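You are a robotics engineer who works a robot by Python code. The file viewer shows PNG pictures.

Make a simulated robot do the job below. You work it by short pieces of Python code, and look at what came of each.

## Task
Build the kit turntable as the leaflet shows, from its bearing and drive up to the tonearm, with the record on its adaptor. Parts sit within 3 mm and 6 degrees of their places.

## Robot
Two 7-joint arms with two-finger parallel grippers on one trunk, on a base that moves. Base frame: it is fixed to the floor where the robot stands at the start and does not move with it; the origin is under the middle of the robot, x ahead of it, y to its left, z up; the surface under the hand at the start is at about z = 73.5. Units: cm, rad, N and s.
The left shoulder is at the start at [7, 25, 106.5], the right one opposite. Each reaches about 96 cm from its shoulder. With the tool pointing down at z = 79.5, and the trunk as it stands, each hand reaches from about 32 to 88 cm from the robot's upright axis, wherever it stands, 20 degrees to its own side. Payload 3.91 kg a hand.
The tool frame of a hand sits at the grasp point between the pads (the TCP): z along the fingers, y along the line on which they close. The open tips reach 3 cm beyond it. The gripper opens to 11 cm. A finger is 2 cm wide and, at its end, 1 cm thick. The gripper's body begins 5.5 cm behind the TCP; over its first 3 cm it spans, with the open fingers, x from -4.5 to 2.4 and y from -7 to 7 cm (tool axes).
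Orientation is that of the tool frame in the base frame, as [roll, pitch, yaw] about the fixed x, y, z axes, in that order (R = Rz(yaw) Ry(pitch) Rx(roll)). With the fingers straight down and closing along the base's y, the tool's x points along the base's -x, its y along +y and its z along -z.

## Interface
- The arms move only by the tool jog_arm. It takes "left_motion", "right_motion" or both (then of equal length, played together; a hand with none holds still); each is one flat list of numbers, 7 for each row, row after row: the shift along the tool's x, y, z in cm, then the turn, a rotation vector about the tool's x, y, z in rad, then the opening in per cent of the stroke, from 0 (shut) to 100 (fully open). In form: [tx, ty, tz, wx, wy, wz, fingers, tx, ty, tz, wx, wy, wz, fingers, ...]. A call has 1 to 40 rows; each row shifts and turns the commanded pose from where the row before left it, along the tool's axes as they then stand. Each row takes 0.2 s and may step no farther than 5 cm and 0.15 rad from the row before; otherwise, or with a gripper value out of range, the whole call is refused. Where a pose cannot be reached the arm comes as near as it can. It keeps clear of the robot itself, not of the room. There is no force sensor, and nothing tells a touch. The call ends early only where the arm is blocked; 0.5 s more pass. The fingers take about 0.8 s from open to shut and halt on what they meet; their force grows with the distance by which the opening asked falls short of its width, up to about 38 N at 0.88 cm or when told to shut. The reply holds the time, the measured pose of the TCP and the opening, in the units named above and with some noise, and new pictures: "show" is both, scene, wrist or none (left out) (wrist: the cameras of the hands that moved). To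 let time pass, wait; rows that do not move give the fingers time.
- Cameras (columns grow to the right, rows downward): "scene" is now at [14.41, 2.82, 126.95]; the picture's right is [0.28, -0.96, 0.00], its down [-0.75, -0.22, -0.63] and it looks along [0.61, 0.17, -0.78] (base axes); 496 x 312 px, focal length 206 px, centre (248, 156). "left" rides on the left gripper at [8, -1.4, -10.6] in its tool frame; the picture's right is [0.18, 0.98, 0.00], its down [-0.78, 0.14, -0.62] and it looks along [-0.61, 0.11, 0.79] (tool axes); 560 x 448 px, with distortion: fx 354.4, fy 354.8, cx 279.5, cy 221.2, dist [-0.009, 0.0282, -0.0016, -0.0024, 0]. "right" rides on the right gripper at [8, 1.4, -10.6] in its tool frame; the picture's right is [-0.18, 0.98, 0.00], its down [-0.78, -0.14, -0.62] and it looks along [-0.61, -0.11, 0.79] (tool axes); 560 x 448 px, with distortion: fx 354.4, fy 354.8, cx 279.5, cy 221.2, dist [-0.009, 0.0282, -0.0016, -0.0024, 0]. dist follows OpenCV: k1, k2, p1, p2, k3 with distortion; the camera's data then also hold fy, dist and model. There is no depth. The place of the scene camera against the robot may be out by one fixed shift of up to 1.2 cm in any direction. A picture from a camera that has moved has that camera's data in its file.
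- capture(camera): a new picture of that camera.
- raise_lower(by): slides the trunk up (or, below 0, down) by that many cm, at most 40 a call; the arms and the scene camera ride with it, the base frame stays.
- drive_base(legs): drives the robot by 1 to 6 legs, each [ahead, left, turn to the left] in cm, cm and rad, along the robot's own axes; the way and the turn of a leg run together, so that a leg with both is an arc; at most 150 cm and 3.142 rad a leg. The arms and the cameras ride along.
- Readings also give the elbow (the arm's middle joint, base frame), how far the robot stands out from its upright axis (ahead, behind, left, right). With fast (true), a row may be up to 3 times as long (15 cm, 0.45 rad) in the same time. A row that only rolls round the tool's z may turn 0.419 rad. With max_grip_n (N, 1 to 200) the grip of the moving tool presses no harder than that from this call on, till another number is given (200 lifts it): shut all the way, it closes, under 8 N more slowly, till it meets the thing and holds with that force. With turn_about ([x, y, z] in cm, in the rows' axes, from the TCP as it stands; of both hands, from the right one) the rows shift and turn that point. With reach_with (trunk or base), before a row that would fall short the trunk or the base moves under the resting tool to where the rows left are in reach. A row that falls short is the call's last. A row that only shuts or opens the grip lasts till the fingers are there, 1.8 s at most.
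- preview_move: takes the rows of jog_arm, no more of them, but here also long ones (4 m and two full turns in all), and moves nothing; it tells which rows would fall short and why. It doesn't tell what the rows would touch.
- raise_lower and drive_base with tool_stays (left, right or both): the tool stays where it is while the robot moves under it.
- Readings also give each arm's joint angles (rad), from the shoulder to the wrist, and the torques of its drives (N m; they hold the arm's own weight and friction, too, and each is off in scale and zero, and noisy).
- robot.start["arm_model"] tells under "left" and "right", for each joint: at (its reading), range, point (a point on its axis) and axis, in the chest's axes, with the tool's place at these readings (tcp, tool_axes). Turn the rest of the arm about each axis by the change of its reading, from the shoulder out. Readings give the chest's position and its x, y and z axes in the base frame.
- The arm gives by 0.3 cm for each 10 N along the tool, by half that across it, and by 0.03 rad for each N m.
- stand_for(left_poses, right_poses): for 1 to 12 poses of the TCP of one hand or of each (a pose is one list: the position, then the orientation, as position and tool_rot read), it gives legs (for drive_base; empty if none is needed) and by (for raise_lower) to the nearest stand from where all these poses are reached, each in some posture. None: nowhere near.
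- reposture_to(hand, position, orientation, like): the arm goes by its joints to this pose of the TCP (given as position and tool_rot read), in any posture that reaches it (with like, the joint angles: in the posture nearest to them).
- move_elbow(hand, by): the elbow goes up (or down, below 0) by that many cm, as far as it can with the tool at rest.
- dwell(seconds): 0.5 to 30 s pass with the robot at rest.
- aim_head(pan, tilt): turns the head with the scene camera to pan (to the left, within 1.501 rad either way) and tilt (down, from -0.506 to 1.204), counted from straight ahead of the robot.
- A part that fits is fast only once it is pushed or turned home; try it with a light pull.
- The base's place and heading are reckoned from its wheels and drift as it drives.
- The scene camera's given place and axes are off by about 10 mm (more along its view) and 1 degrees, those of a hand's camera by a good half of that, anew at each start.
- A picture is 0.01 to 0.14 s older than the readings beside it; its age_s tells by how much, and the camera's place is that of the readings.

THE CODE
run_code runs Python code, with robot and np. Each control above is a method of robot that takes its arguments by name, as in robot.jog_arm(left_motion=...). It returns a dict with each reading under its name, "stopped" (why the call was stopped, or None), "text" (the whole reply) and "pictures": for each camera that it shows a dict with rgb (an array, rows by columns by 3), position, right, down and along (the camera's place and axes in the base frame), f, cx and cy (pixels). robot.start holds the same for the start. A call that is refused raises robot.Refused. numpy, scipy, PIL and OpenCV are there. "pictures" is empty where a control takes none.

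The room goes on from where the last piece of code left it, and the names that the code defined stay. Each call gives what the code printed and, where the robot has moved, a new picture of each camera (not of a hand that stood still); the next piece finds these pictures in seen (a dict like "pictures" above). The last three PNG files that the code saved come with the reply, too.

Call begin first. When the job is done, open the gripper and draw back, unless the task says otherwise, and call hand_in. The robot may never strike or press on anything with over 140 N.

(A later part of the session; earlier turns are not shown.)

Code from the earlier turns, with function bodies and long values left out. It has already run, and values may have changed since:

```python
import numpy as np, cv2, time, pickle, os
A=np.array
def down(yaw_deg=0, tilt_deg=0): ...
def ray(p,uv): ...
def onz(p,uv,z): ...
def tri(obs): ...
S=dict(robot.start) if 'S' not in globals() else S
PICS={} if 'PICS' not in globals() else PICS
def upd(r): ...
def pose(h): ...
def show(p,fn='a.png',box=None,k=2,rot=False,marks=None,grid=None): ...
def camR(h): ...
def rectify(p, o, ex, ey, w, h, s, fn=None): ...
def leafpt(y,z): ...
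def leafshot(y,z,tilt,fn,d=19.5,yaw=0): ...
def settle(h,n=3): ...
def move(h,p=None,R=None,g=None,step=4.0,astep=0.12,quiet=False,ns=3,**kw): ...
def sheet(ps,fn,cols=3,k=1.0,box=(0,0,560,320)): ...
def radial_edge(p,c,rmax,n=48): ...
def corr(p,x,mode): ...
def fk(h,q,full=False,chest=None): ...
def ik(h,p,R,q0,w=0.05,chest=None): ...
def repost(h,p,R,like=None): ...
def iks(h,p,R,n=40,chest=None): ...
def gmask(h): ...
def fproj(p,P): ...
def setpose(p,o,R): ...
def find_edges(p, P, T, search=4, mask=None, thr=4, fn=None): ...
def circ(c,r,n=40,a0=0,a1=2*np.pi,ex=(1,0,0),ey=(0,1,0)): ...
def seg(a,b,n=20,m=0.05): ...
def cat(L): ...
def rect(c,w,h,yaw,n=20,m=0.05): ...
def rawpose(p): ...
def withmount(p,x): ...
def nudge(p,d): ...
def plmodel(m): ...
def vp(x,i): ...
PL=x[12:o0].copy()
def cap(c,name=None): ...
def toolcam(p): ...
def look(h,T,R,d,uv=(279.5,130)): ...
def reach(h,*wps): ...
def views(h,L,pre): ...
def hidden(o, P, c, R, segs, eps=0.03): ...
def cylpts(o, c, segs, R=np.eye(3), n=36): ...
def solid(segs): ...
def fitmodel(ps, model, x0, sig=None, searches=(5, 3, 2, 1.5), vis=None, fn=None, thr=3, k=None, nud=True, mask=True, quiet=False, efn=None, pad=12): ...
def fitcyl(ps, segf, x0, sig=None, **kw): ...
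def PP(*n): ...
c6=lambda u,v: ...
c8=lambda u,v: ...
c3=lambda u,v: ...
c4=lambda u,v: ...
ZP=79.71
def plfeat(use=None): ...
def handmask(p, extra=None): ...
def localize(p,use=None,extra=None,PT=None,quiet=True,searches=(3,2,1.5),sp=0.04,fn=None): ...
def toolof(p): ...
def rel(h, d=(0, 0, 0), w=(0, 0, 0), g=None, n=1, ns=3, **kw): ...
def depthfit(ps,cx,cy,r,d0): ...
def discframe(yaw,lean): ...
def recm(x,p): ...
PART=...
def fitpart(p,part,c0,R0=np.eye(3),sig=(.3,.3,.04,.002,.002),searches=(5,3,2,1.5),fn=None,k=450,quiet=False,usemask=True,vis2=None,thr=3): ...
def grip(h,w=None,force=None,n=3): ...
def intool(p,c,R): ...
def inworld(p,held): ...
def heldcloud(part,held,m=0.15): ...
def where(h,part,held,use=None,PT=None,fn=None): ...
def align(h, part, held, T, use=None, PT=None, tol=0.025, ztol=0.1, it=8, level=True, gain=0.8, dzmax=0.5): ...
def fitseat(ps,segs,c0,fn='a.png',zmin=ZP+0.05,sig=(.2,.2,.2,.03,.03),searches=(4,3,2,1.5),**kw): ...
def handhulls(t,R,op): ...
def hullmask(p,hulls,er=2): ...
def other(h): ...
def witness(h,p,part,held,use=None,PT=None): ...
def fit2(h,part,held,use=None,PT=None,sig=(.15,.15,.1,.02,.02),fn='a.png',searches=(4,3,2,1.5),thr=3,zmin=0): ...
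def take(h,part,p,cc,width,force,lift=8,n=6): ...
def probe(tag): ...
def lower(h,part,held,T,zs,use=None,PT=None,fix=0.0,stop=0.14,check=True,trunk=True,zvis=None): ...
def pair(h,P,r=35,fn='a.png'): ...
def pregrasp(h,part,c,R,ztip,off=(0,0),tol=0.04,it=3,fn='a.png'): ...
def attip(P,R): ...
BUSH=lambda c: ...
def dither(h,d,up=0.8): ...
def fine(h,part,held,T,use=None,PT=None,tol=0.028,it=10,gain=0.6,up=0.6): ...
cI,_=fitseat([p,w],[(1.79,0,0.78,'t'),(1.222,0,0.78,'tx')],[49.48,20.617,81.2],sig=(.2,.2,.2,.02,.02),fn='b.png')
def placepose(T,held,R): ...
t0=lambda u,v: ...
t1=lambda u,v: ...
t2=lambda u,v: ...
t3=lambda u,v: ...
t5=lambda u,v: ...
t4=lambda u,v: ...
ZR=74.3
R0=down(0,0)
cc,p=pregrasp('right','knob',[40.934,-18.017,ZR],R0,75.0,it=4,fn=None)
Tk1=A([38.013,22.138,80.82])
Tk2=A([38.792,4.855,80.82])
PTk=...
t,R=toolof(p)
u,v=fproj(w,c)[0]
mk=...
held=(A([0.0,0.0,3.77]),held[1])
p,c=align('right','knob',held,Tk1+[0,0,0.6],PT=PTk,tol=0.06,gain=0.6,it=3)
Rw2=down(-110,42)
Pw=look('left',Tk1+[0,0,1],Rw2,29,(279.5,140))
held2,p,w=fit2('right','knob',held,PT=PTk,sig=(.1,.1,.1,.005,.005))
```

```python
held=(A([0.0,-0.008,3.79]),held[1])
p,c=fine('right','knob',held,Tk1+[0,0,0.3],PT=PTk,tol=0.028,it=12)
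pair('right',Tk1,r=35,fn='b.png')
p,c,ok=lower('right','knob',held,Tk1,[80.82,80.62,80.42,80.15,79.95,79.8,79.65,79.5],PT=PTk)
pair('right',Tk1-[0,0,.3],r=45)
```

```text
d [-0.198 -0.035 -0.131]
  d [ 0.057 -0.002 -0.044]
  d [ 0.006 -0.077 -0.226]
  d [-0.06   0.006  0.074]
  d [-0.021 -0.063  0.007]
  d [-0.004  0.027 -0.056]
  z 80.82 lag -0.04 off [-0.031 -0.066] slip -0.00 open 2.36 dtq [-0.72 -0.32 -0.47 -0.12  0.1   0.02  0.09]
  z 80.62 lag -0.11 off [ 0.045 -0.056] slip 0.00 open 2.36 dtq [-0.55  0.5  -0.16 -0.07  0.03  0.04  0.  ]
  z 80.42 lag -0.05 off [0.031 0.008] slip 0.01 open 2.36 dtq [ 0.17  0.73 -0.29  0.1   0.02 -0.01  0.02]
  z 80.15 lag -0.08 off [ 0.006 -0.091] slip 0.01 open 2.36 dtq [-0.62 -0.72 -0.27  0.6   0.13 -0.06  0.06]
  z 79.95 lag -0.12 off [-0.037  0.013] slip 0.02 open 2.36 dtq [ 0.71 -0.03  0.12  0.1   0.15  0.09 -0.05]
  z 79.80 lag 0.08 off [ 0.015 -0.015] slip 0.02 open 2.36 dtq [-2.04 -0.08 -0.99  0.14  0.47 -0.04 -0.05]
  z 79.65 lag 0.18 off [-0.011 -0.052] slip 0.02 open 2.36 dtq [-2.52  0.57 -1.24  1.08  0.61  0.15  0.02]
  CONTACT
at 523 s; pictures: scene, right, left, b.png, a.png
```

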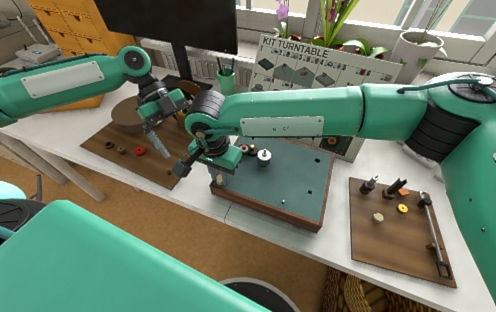

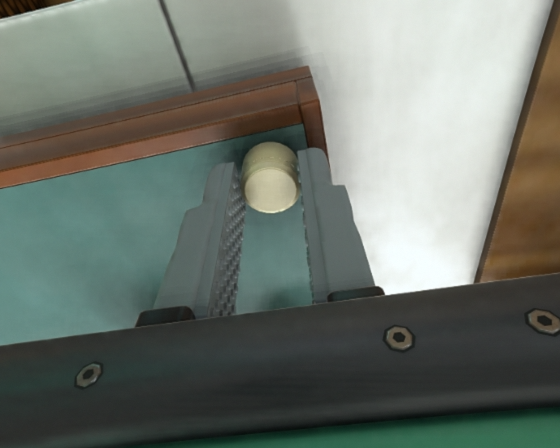

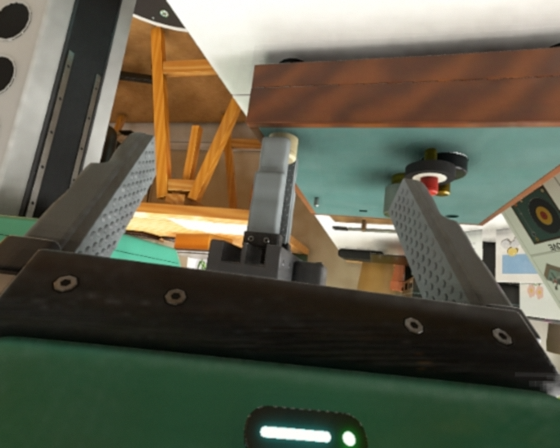

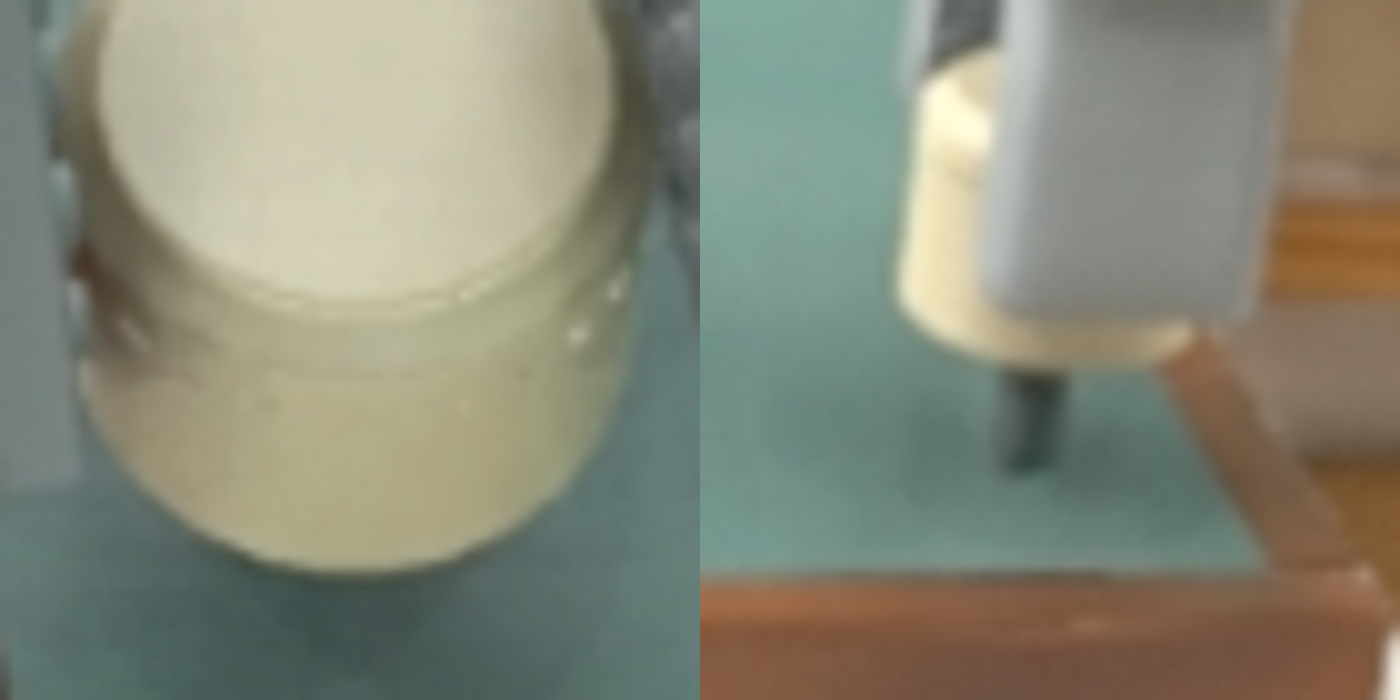

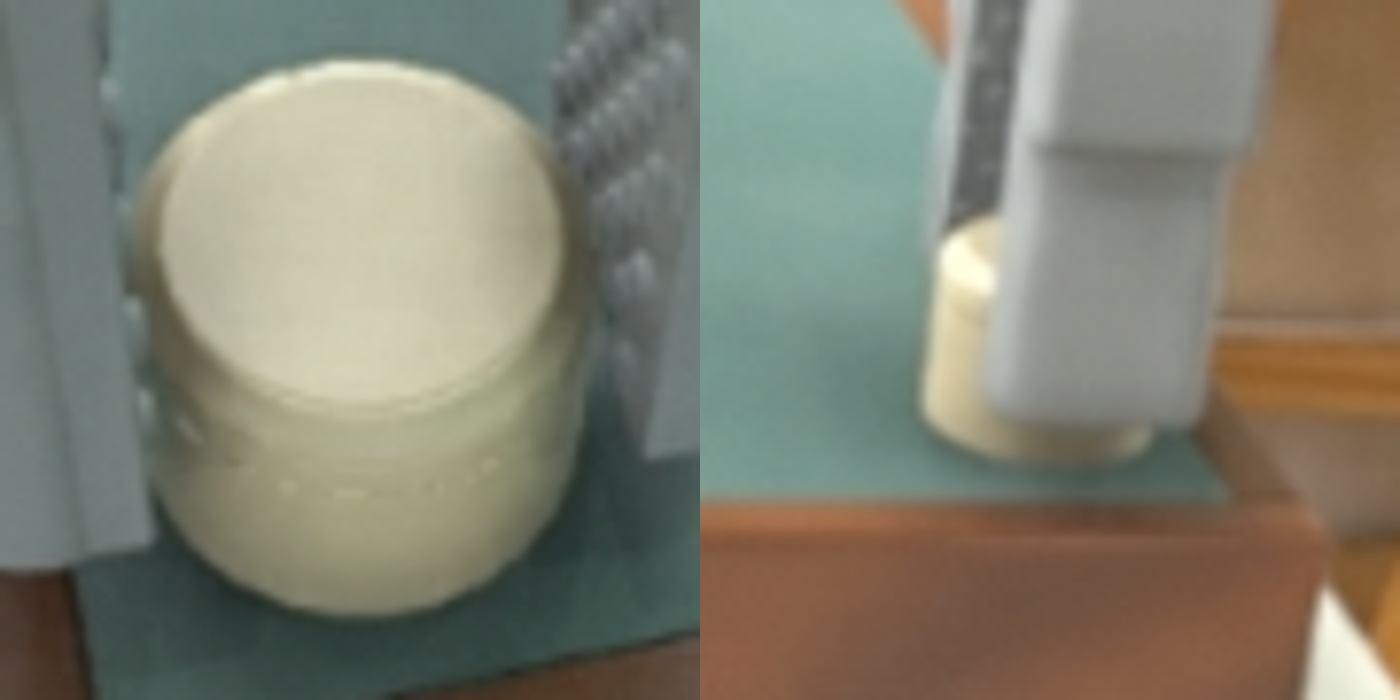

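```python
upd(robot.raise_lower(by=-0.12));print(where('right','knob',held,PT=PTk)[1])
upd(robot.raise_lower(by=0.35));grip('right',3.5,n=5)
upd(robot.raise_lower(by=1.3));rel('right',(0,0,4),n=3)
p=localize(cap('right'),PT=PTk);w=localize(cap('left'),PT=PTk)
cK1,_=fitseat([p,w],PART['knob'],[38.013,22.138,79.8],sig=(.2,.2,.2,.02,.02),fn='c.png')
move('right',[39,10,92],R0,g=4/11*100);move('right',[46,-18.9,90],R0);move('right',[47.16,-18.9,81],R0)
cc,p=pregrasp('right','knob',[47.164,-18.905,ZR],R0,76.8,it=2,fn=None)
cc,p=pregrasp('right','knob',[47.164,-18.905,ZR],R0,75.1,it=3,fn=None)
held=take('right','knob',p,cc,2.38,14,lift=13)
move('right',[38.8,4.86,89],R0)
Rw2=down(-112,40);Pw=look('left',Tk2+[0,0,1],Rw2,30,(279.5,140));print(Pw)
if reach('left',([43,27,94],Rw2),(Pw,Rw2)): move('left',[43,27,94],Rw2);move('left',Pw,Rw2)
PTk=plfeat(('piv','sq','rect'))
p,c=align('right','knob',held,Tk2+[0,0,0.7],PT=PTk,tol=0.06,gain=0.6,it=3)
held2,p,w=fit2('right','knob',held,PT=PTk,sig=(.1,.1,.1,.005,.005))
```

```text
[38.009 22.087 79.838]
open 3.54
fit [ 0.019 -0.016 -0.014 -0.009 -0.001] sd [0.017 0.021 0.022 0.005 0.005] rms 0.56 n [135, 118]
seat [38.032 22.122 79.786] tilt [-0.506 -0.053]
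right at [39.11 10.1  91.9 ] err [-0.11 -0.1   0.1 ] [ 0.034  0.057 -0.034] open 4.05
right at [ 46.13 -18.86  90.07] err [-0.13 -0.04 -0.07] [ 0.034 -0.057 -0.034] open 4.05
right at [ 47.03 -18.86  81.17] err [ 0.13 -0.04 -0.17] [ 0.034 -0.057 -0.034] open 4.05
part [ 47.042 -18.829  74.293] d [-0.048  0.024 -1.329] w [ 0.037 -0.067  0.027]
part [ 47.169 -18.838  74.297] d [0.009 0.079 0.   ] w [ 0.03   0.035 -0.011]
part [ 47.168 -18.837  74.297] d [ 0.009  0.08  -1.7  ] w [ 0.03   0.035 -0.011]
part [ 47.158 -18.915  74.298] d [ 0.168  0.073 -0.022] w [ 0.047 -0.044  0.045]
part [ 47.1   -18.868  74.29 ] d [-0.044 -0.011  0.125] w [ 0.04   0.036 -0.026]
pre [ 0.045 -0.011  3.685]
open 3.15
open 2.32
fit [ 0.037 -0.004 -0.001  0.002  0.006] sd [0.01  0.009 0.014 0.004 0.003] rms 0.66 n [77]
held [ 0.008 -0.015  3.686] open 2.32
right at [38.72  4.85 89.34] err [ 0.08  0.01 -0.34] [-0.206  0.     0.034] open 2.32
[43.192 17.806 91.309]
left at [43.04 27.03 94.15] err [-0.04 -0.03 -0.15] [ 0.069  0.19  -0.007] open 10.99
left at [42.85 17.9  91.28] err [ 0.342 -0.094  0.029] [ 0.069  0.19  -0.007] open 10.99
  d [ 0.153  0.025 -4.157] tilt [-0.307 -0.086]
  d [-0.251 -0.068 -0.006] tilt [-0.315 -0.058]
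  d [0.031 0.143 0.139] tilt [0.142 0.066]
fit [ 0.    -0.007 -0.011  0.003  0.007] sd [0.01  0.009 0.016 0.004 0.004] rms 0.59 n [78, 13]
held [ 0.008 -0.015  3.686] -> [ 0.008 -0.021  3.697] tilt [-0.057 -0.359]
at 551 s; pictures: scene, right, left, c.png, b.png, a.png
```

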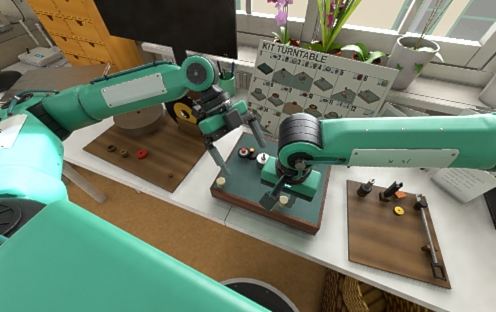

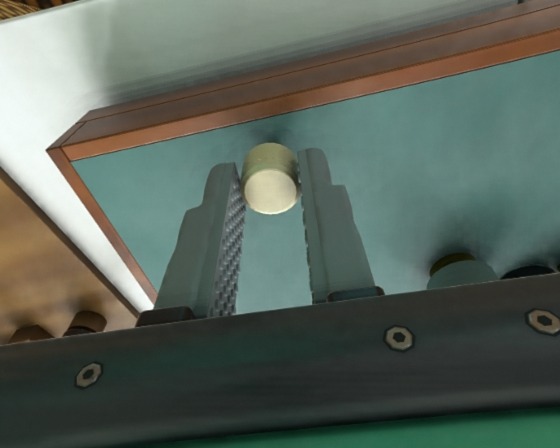

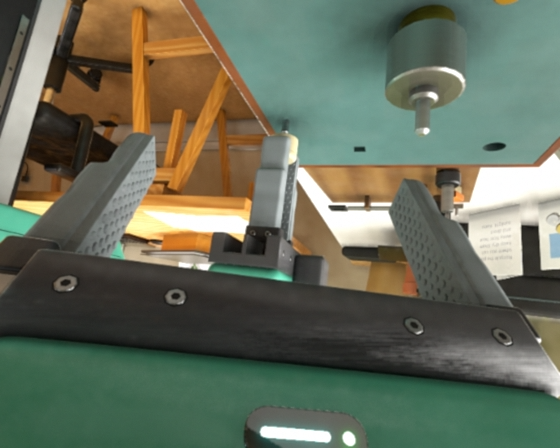

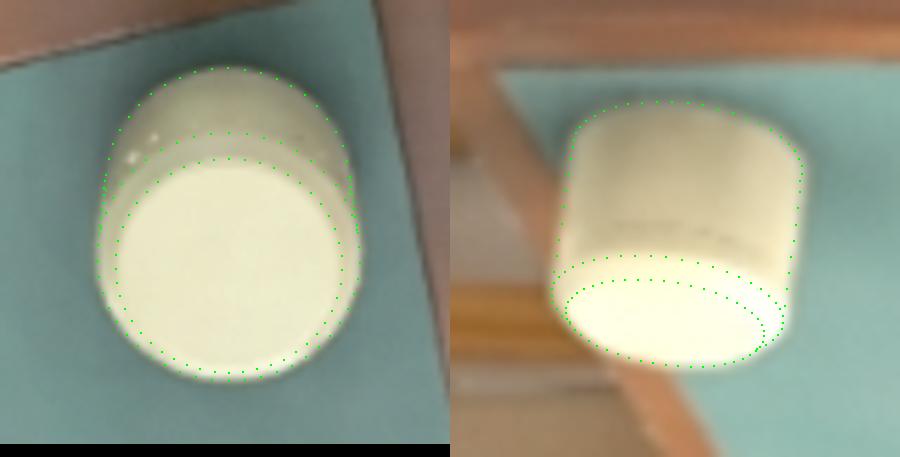

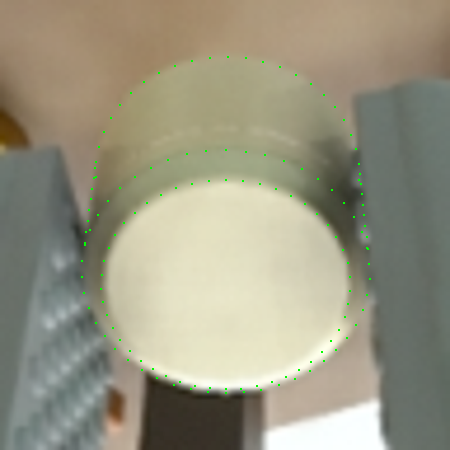

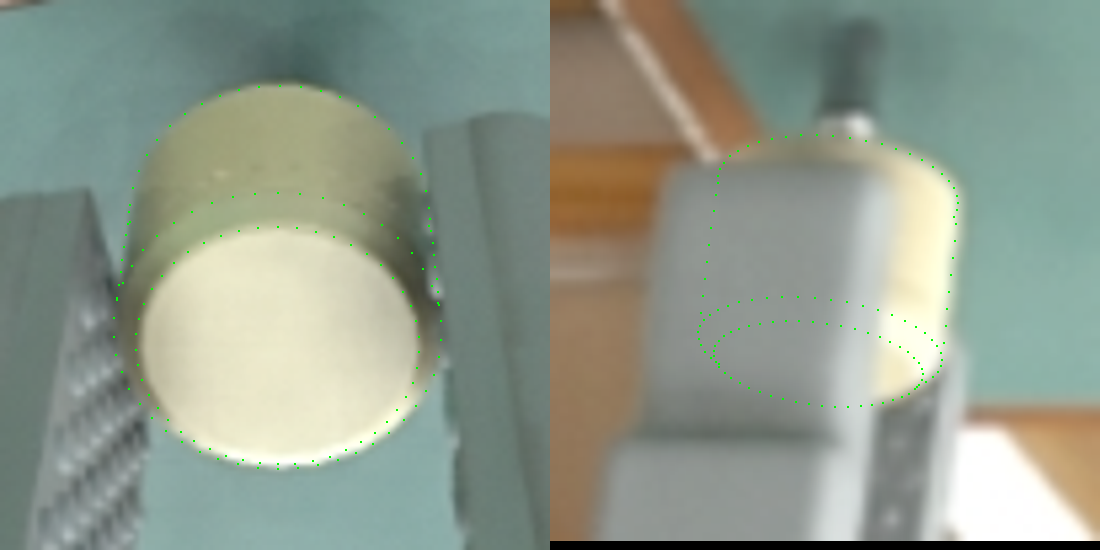

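```python
held=(A([0.008,-0.015,3.70]),held[1])
p,c=fine('right','knob',held,Tk2+[0,0,0.3],PT=PTk,tol=0.028,it=12)
pair('right',Tk2,r=35,fn='b.png')
p,c,ok=lower('right','knob',held,Tk2,[80.82,80.62,80.42,80.15,79.95,79.8,79.65,79.5],PT=PTk)
pair('right',Tk2-[0,0,.3],r=45)
```

```text
d [ 0.031  0.143 -0.247]
  d [ 0.017  0.093 -0.079]
  d [ 0.039 -0.054 -0.041]
  d [-0.051  0.034  0.019]
  d [-0.014  0.089 -0.103]
  d [0.1   0.027 0.096]
  d [-0.028 -0.074 -0.06 ]
  d [ 0.029 -0.017 -0.012]
  d [ 0.025 -0.038  0.044]
  d [-0.002  0.027 -0.045]
  z 80.82 lag -0.07 off [ 0.096 -0.051] slip 0.00 open 2.32 dtq [-0.32  0.07  0.06  0.15 -0.08 -0.05 -0.01]
  z 80.62 lag 0.08 off [0.057 0.064] slip 0.00 open 2.32 dtq [-0.61 -1.03 -0.07 -0.45 -0.08 -0.02  0.03]
  z 80.42 lag -0.04 off [ 0.059 -0.018] slip 0.00 open 2.32 dtq [-0.45 -0.91 -0.14 -0.3  -0.12 -0.05  0.  ]
  z 80.15 lag -0.05 off [ 0.014 -0.018] slip 0.01 open 2.32 dtq [-0.09 -0.76 -0.16 -0.47 -0.08 -0.04  0.03]
  z 79.95 lag -0.02 off [0.032 0.023] slip 0.01 open 2.32 dtq [-0.41 -1.27  0.03 -0.5  -0.15 -0.06  0.05]
  z 79.80 lag -0.02 off [ 0.011 -0.08 ] slip 0.01 open 2.32 dtq [-0.52 -0.02 -0.29 -0.4  -0.08 -0.02 -0.05]
  z 79.65 lag 0.11 off [ 0.01  -0.041] slip 0.01 open 2.32 dtq [-0.89 -1.48 -0.98 -0.55  0.01  0.03 -0.04]
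  z 79.50 lag 0.26 off [ 0.01  -0.042] slip 0.01 open 2.32 dtq [-3.1   0.67 -1.82 -0.42 -0.3  -0.01 -0.03]
  CONTACT
at 570 s; pictures: scene, right, left, b.png, a.png
```

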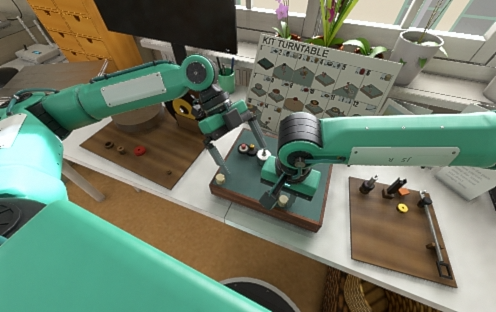

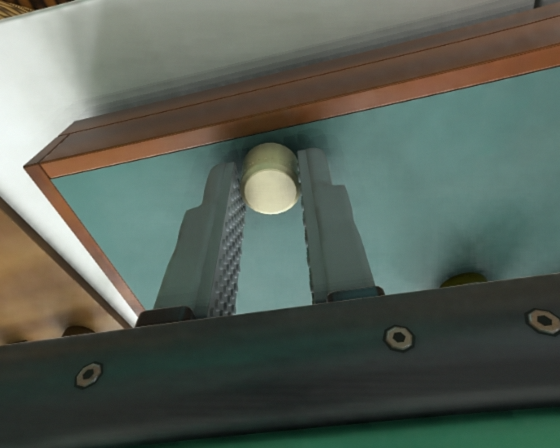

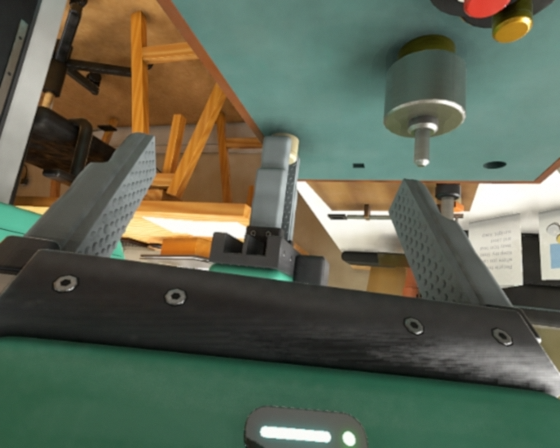

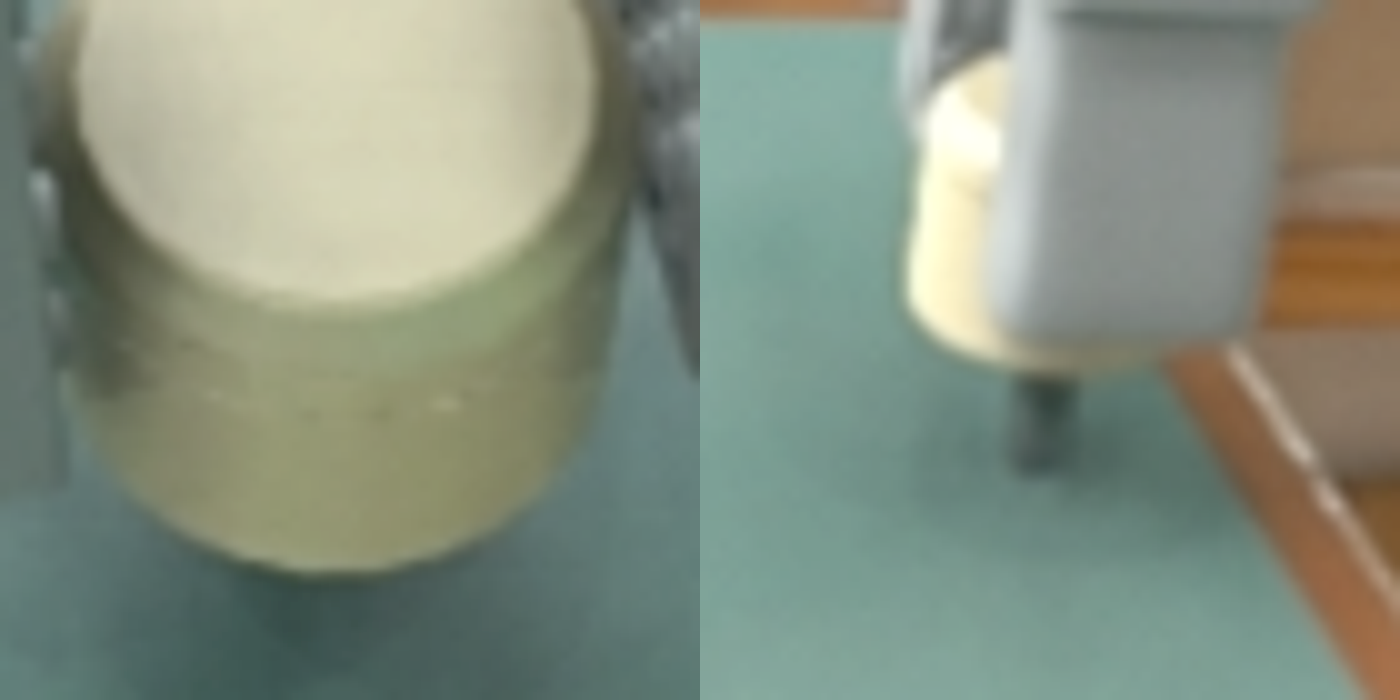

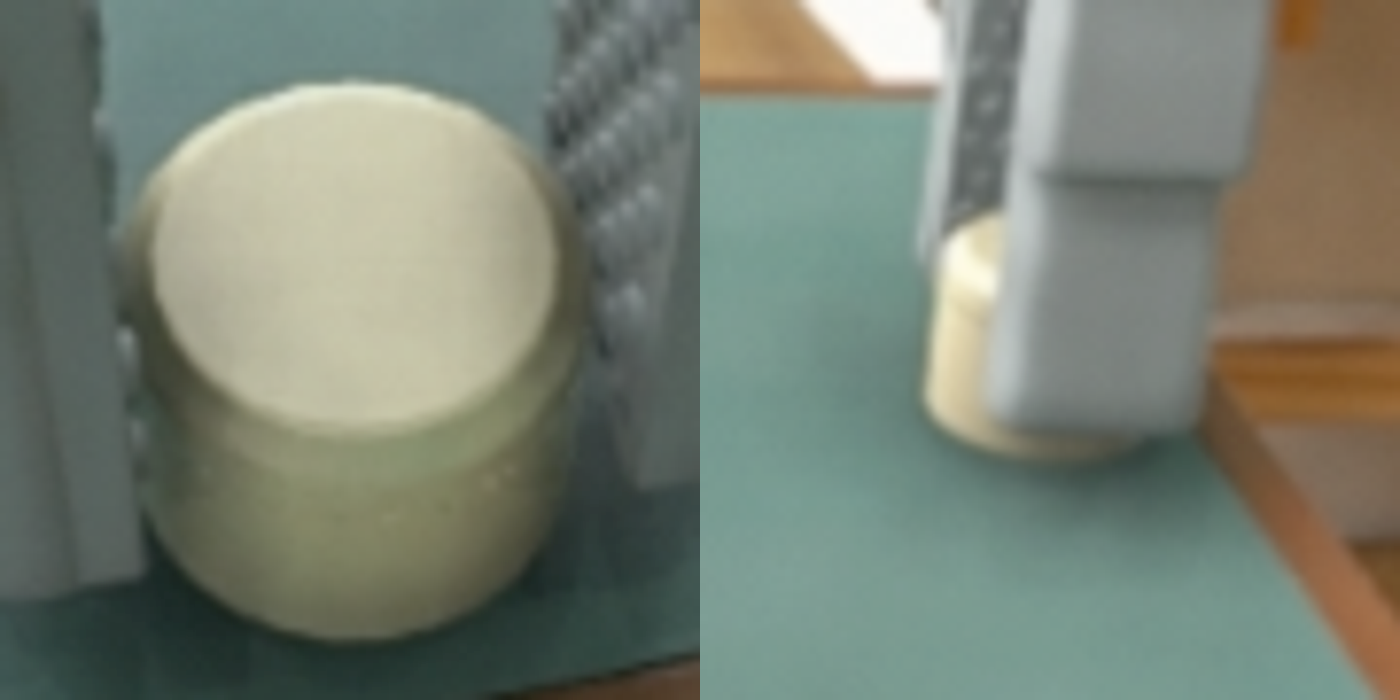

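```python
upd(robot.raise_lower(by=0.27));grip('right',3.5,n=5)
upd(robot.raise_lower(by=1.3));rel('right',(0,0,4),n=3)
p=localize(cap('right'),PT=PTk);w=localize(cap('left'),PT=PTk)
cK2,_=fitseat([p,w],PART['knob'],[38.792,4.855,79.8],sig=(.2,.2,.2,.02,.02),fn='c.png')
move('right',[40,-15,96],R0,g=100)
move('left',[44,30,98],down(-70,20))
move('left',[40,50,96],down(-10,20))
o=views('left',[(20,50,(38,62,88)),(20,65,(38,64,86))],'TL')
print(S['chest position'])
for i,q in enumerate(o): show(q,'ab'[i]+'.png',box=(0,0,560,320),k=2.6,rot=True)
```

```text
open 3.56
fit [ 0.001  0.002 -0.025 -0.005  0.007] sd [0.017 0.021 0.022 0.005 0.005] rms 0.56 n [132, 123]
seat [38.793  4.857 79.775] tilt [-0.275  0.394]
right at [ 39.98 -14.94  96.1 ] err [ 0.02 -0.06 -0.1 ] [ 0.034  0.286 -0.034] open 11.01
left at [44.11 29.9  97.99] err [-0.11  0.1   0.01] [-0.321  0.032  0.056] open 10.99
left at [39.83 50.03 95.95] err [ 0.17 -0.03  0.05] [ 0.339 -0.122  0.247] open 10.99
TL9 20 50 (38, 62, 88) [-10.67, 60.84, 111.75] [1.358, 2.091, -1.703, 2.246, 0.686, -0.59, 1.028]
TL10 20 65 (38, 64, 86) [-13.89, 58.82, 104.36] [1.702, 2.173, -2.061, 2.196, 0.195, -0.442, 1.23]
[0.1, 0.06, 108.13]
at 584 s; pictures: scene, right, left, c.png, a.png, b.png
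```

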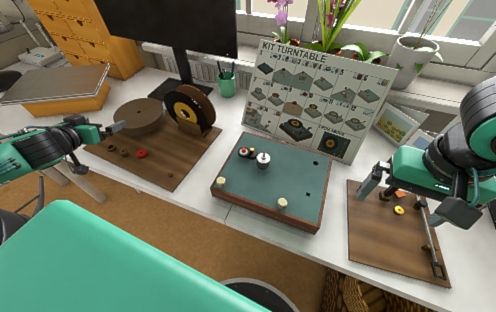

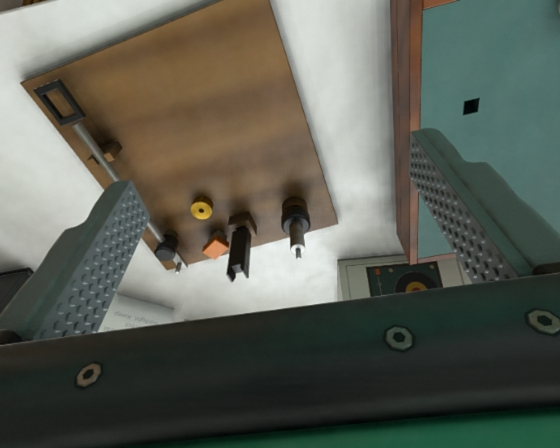

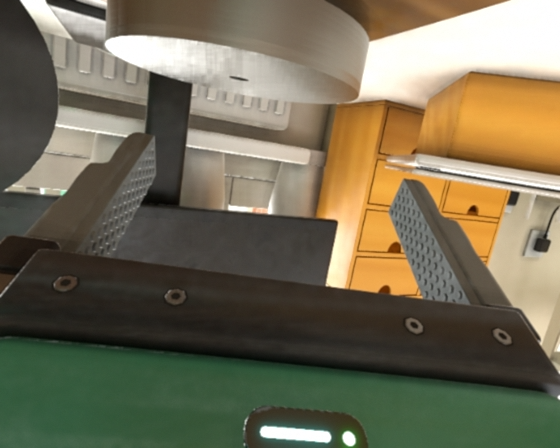

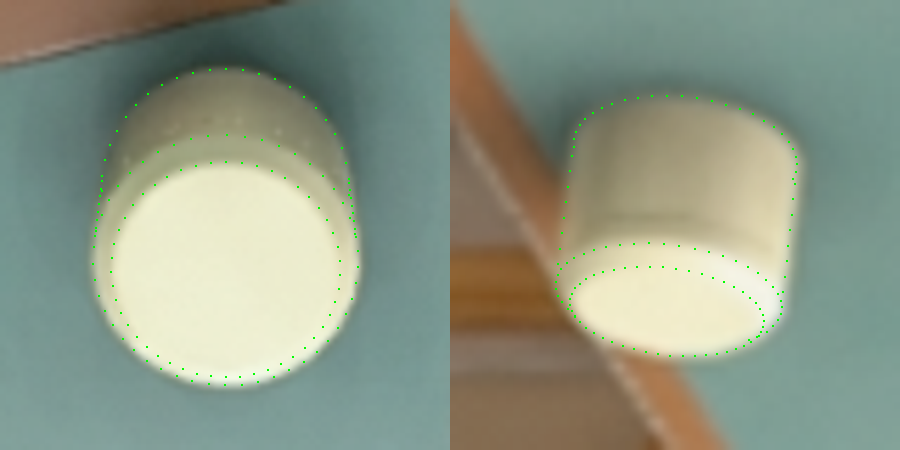

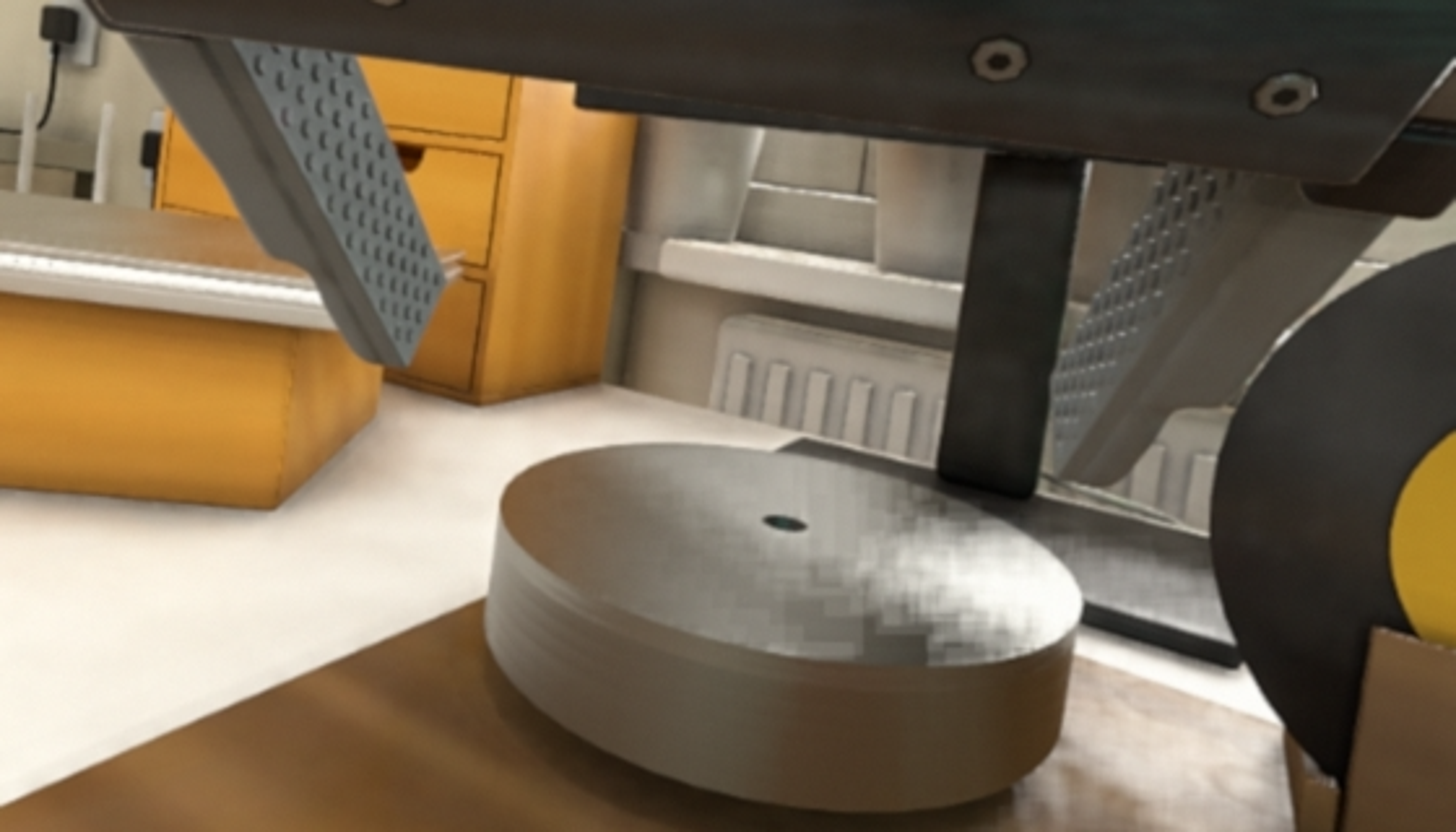

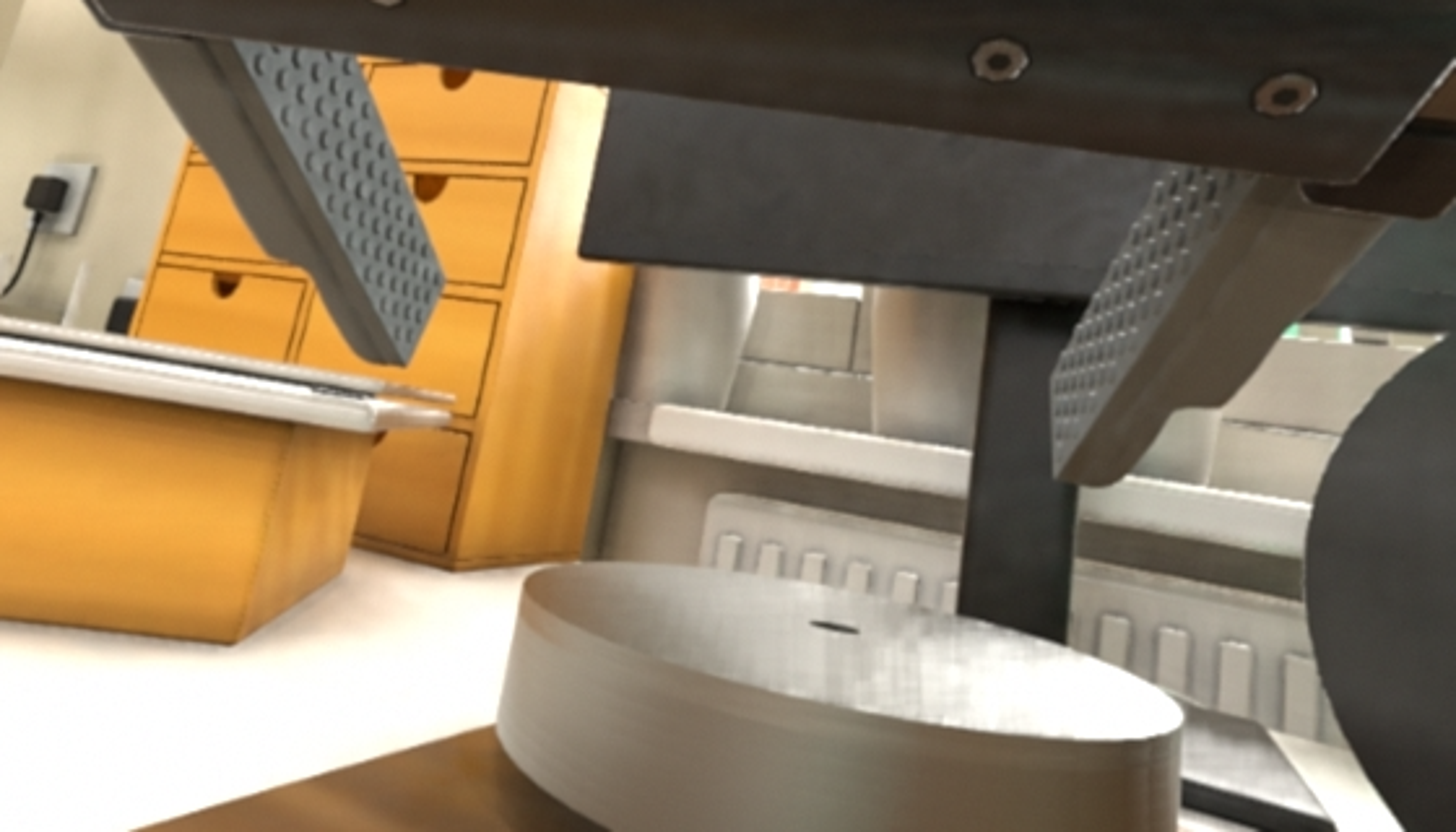

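```python
a=PICS['TL9'];b=PICS['TL10']
ra=lambda u,v:(559.5-u/2.6,319.5-v/2.6)
for n_,ua,ub in[('box near bottom',(275,508),(235,643)),('box far bottom',(378,410),(347,563)),('monitor BL',(577,105),(581,257)),('laptop corner',(462,270),(450,415)),('drawer corner',(478,403),(452,568)),('stand',(938,475),(958,612))]:
    print(n_,*tri([(a,ra(*ua)),(b,ra(*ub))]))
print('foot',onz(a,ra(1240,666),73.6),onz(a,ra(805,438),74.5),onz(PICS['TL1'],(168,260),74.5),onz(PICS['TL1'],(352,278),74.5))
s0=robot.start['pictures']['scene']
print('leg foot',onz(s0,(78,217),0),onz(s0,(35,202),0),'basket',onz(s0,(320,260),25))
o_,d_=ray(s0,(208,54))
for x_ in(75,80,85,90): print('monitor BR',o_+d_*(x_-o_[0])/d_[0])
sc=PICS['sc1.5'];print('rack feet',onz(sc,(236/1.8,335/1.8),0),onz(sc,(365/1.8,305/1.8),0),'can',onz(sc,(385/1.8,280/1.8),15),'leg',onz(sc,(532/1.8,368/1.8),0))
xl,im=fitcyl(PP('TL1','TL3','TL4','TL9','TL10','TL8'),lambda x:[(x[2],x[3],x[4],'tsb'),(x[5],0,x[4],'tx')],[53.16,66.19,9.0,75.68,79.05,0.7],searches=(3,2,1.5),fn='a.png',k=380)
move('left',[38,58,96],down(10,30))
```

```text
box near bottom [52.259 88.841 73.542] [0.032 0.032]
box far bottom [64.87  96.846 74.367] [0.049 0.049]
monitor BL [76.012 93.894 94.454] [0.011 0.011]
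laptop corner [69.784 96.403 82.823] [0.083 0.083]
drawer corner [73.53  96.887 73.744] [0.063 0.063]
stand [67.3   64.961 78.527] [0.379 0.379]
foot [68.975 51.883 73.6  ] [83.872 77.253 74.5  ] [67.478 52.071 74.5  ] [66.366 76.217 74.5  ]
leg foot [ 35.08  121.965   0.   ] [ 35.626 157.874   0.   ] basket [ 44.845 -22.438  25.   ]
monitor BR [75.    33.537 96.54 ]
monitor BR [80.    36.072 94.03 ]
monitor BR [85.    38.607 91.521]
monitor BR [90.    41.142 89.011]
rack feet [-82.945 131.485   0.   ] [-25.484 147.185   0.   ] can [-13.918 147.978  15.   ] leg [ 48.546 103.379   0.   ]
fit [53.115 66.174  8.989 75.713 79.113  0.7  ] sd [0.022 0.011 0.009 0.018 0.014 0.006] rms 0.48 n [92, 90, 69, 104, 88, 27]
left at [37.97 58.01 96.  ] err [ 0.03 -0.01  0.  ] [-0.092  0.066  0.352] open 10.99
at 586 s; pictures: scene, left, a.png
```

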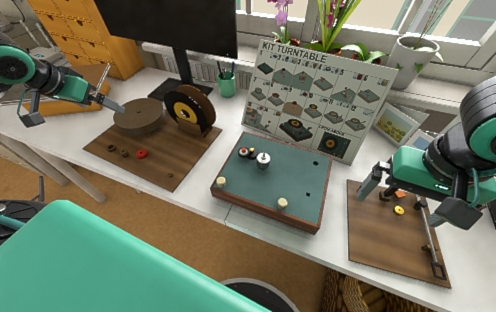

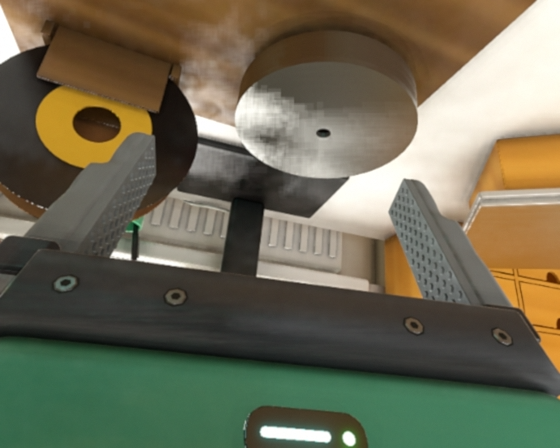

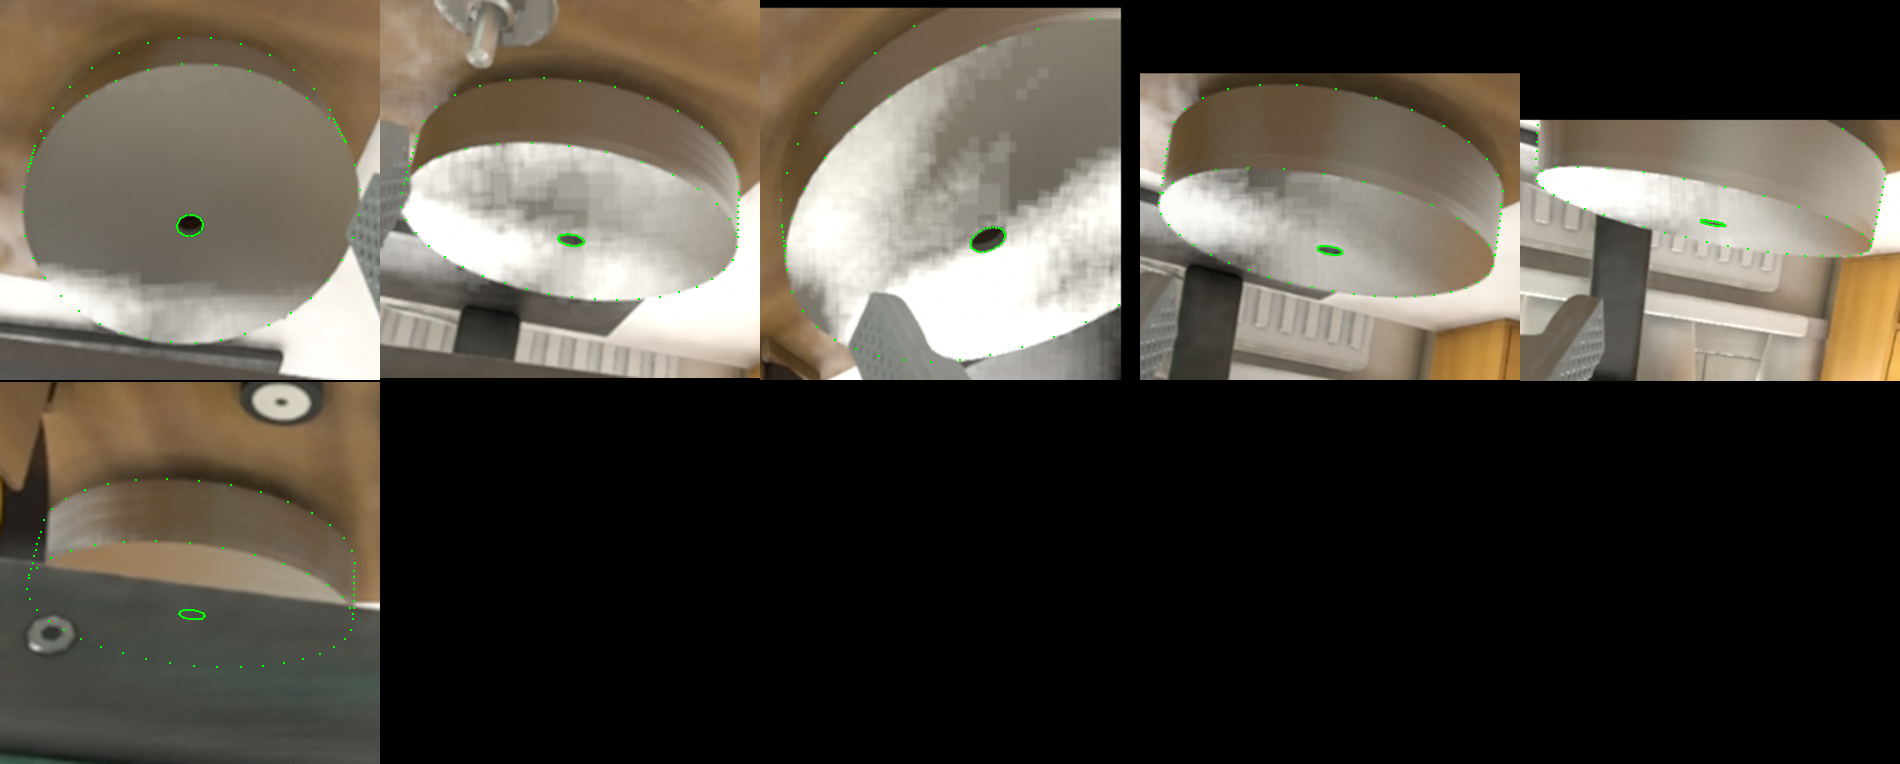

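```python
AZ=50;TILT=25;OPW=6.0
RL=down(AZ+180,TILT);RR_=down(AZ,TILT);ax=A([np.cos(np.radians(AZ)),np.sin(np.radians(AZ)),0])
def holdpose(c,zc,gap):
    r=np.sqrt(81-(OPW/2)**2)+gap;c=A([c[0],c[1],zc])
    return c+r*ax-RL@[-1,0,3],c-r*ax-RR_@[-1,0,3]
PLh,PRh=holdpose([53.12,14.2],77.4,2.0);print(PLh,PRh)
print(S['chest position'],S['robot x, y, heading'],S['trunk travel left (down, up)'])
for h,P,R,q0 in(('left',PLh,RL,[1.6,0.5,-1.6,1.3,1.6,-1.7,-1.5]),('right',PRh,RR_,[1.6,0.4,-1.6,2.2,-1.9,1.4,-2.4])):
    for dz in(0,-4):
        ch=A(S['chest position'])+[0,0,dz];q,e=ik(h,P,R,q0,chest=ch);print(h,dz,q,round(e,3),fk(h,q,True,ch)[2][[3,5]].ravel())
print(S['left_joint angles'],S['right_joint angles'])
```

```text
[61.257 23.898 79.696] [44.983  4.502 79.696]
[0.14, 0.06, 108.16] [-0.11, 0.33, 0.002] [-51.7, 42.3]
left 0 [ 1.335  0.764 -1.496  1.425  1.854 -1.484 -1.65 ] 0.0 [ 36.26   51.112 101.36   66.421  30.059  96.912]
left -4 [ 1.389  0.776 -1.479  1.451  1.884 -1.536 -1.617] 0.0 [36.27  51.485 99.044 66.421 30.059 96.912]
right 0 [ 1.351  0.387 -1.681  2.094 -2.188  1.23  -2.217] 0.0 [ 43.638 -38.394  99.764  39.821  -1.65   96.905]
right -4 [ 1.418  0.388 -1.635  2.121 -2.099  1.267 -2.216] 0.0 [ 44.12  -38.424  98.325  39.821  -1.65   96.905]
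[0.834, 2.14, -1.005, 2.213, 1.6, -0.794, 0.433] [1.792, 0.784, -1.585, 2.313, -1.367, 1.569, -1.614]
at 586 s; pictures: none, as the robot has not moved
```

```python
move('left',[40,48,98],down(-20,10),g=OPW/11*100)
upd(robot.raise_lower(by=15));print(S['chest position'],pose('left')[0],pose('right')[0])
move('left',[46,36,104],down(-70,15));print(S['left_joint angles'],S['left_elbow'])
UP=17
ok=reach('left',([54,28,100],down(-110,22)),(PLh+[0,0,UP],RL))
if ok:
    move('left',[54,28,100],down(-110,22));print(S['left_joint angles'],S['left_elbow'])
    move('left',PLh+[0,0,UP],RL);print(S['left_joint angles'],S['left_elbow'])
if reach('right',(PRh+[0,0,UP],RR_)):
    move('right',PRh+[0,0,UP],RR_,g=OPW/11*100);print(S['right_joint angles'],S['right_elbow'])
print(S['chest position'],S['stands out'])
```

```text
left at [40.09 48.25 98.09] err [-0.09 -0.25 -0.09] [0.166 0.029 0.113] open 8.29
[0.23, 0.17, 123.44] [ 40.15  48.16 113.08] [ 40.04 -14.82 110.92]
left at [ 45.85  35.96 103.91] err [0.15 0.04 0.09] [-0.216 -0.043  0.27 ] open 5.95
[0.672, 1.299, -0.578, 2.159, 1.569, -1.55, -0.478] [15.6, 63.25, 114.8]
left at [ 54.07  28.12 100.  ] err [-0.07 -0.12  0.  ] [ 0.048  0.129 -0.3  ] open 5.95
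[0.843, 0.897, -0.723, 1.822, 1.56, -1.742, -1.152] [27.38, 55.55, 106.91]
left at [61.31 23.88 96.78] err [-0.053  0.018 -0.084] [-0.145 -0.054  0.043] open 5.95
[1.011, 0.675, -0.906, 1.466, 1.546, -1.813, -1.574] [34.82, 48.98, 107.2]
right at [45.23  4.47 96.68] err [-0.247  0.032  0.016] [ 0.137 -0.223 -0.206] open 6.8
[1.529, 0.372, -1.789, 2.124, -2.1, 1.138, -2.133] [45.01, -37.95, 120.93]
[0.53, 0.01, 122.91] [72.8, 29.0, 57.8, 44.6]
at 601 s; pictures: scene, right, left
```

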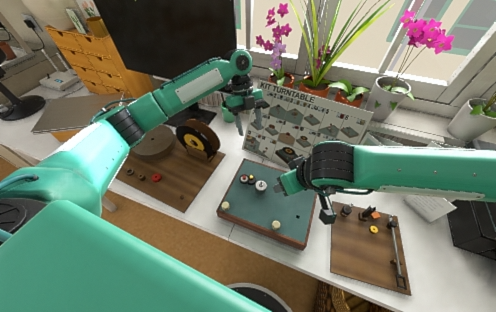

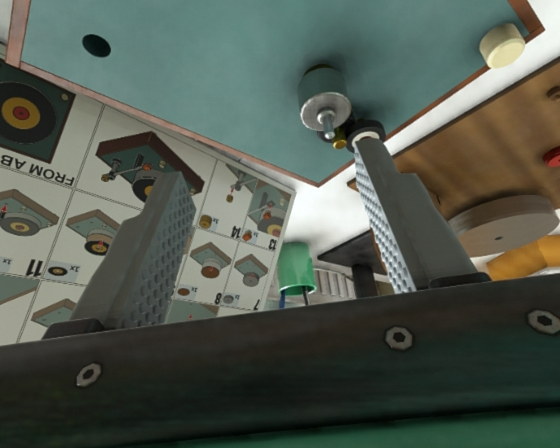

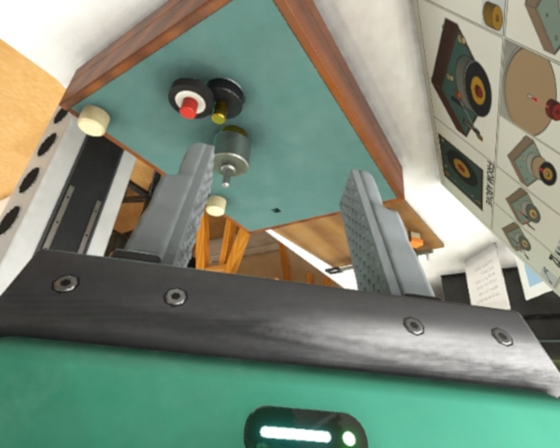

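```python
r=upd(robot.move_elbow(hand='left',by=11));print(S['left_elbow'],S['left_joint angles'],pose('left')[0])
upd(robot.raise_lower(by=2))
r=upd(robot.drive_base(legs=[[-4,0,0],[0,26,0]]));print(r['stopped'],S['robot x, y, heading'],S['stands out'])
show(r['pictures']['scene'],'a.png',k=2.5)
```

```text
[36.07, 51.92, 118.28] [1.414, 0.784, -1.553, 1.468, 1.902, -1.48, -1.623] [61.35 24.05 96.68]
None [-4.14, 25.89, -0.0] [72.8, 29.0, 59.4, 44.5]
at 607 s; pictures: scene, right, left, a.png
```

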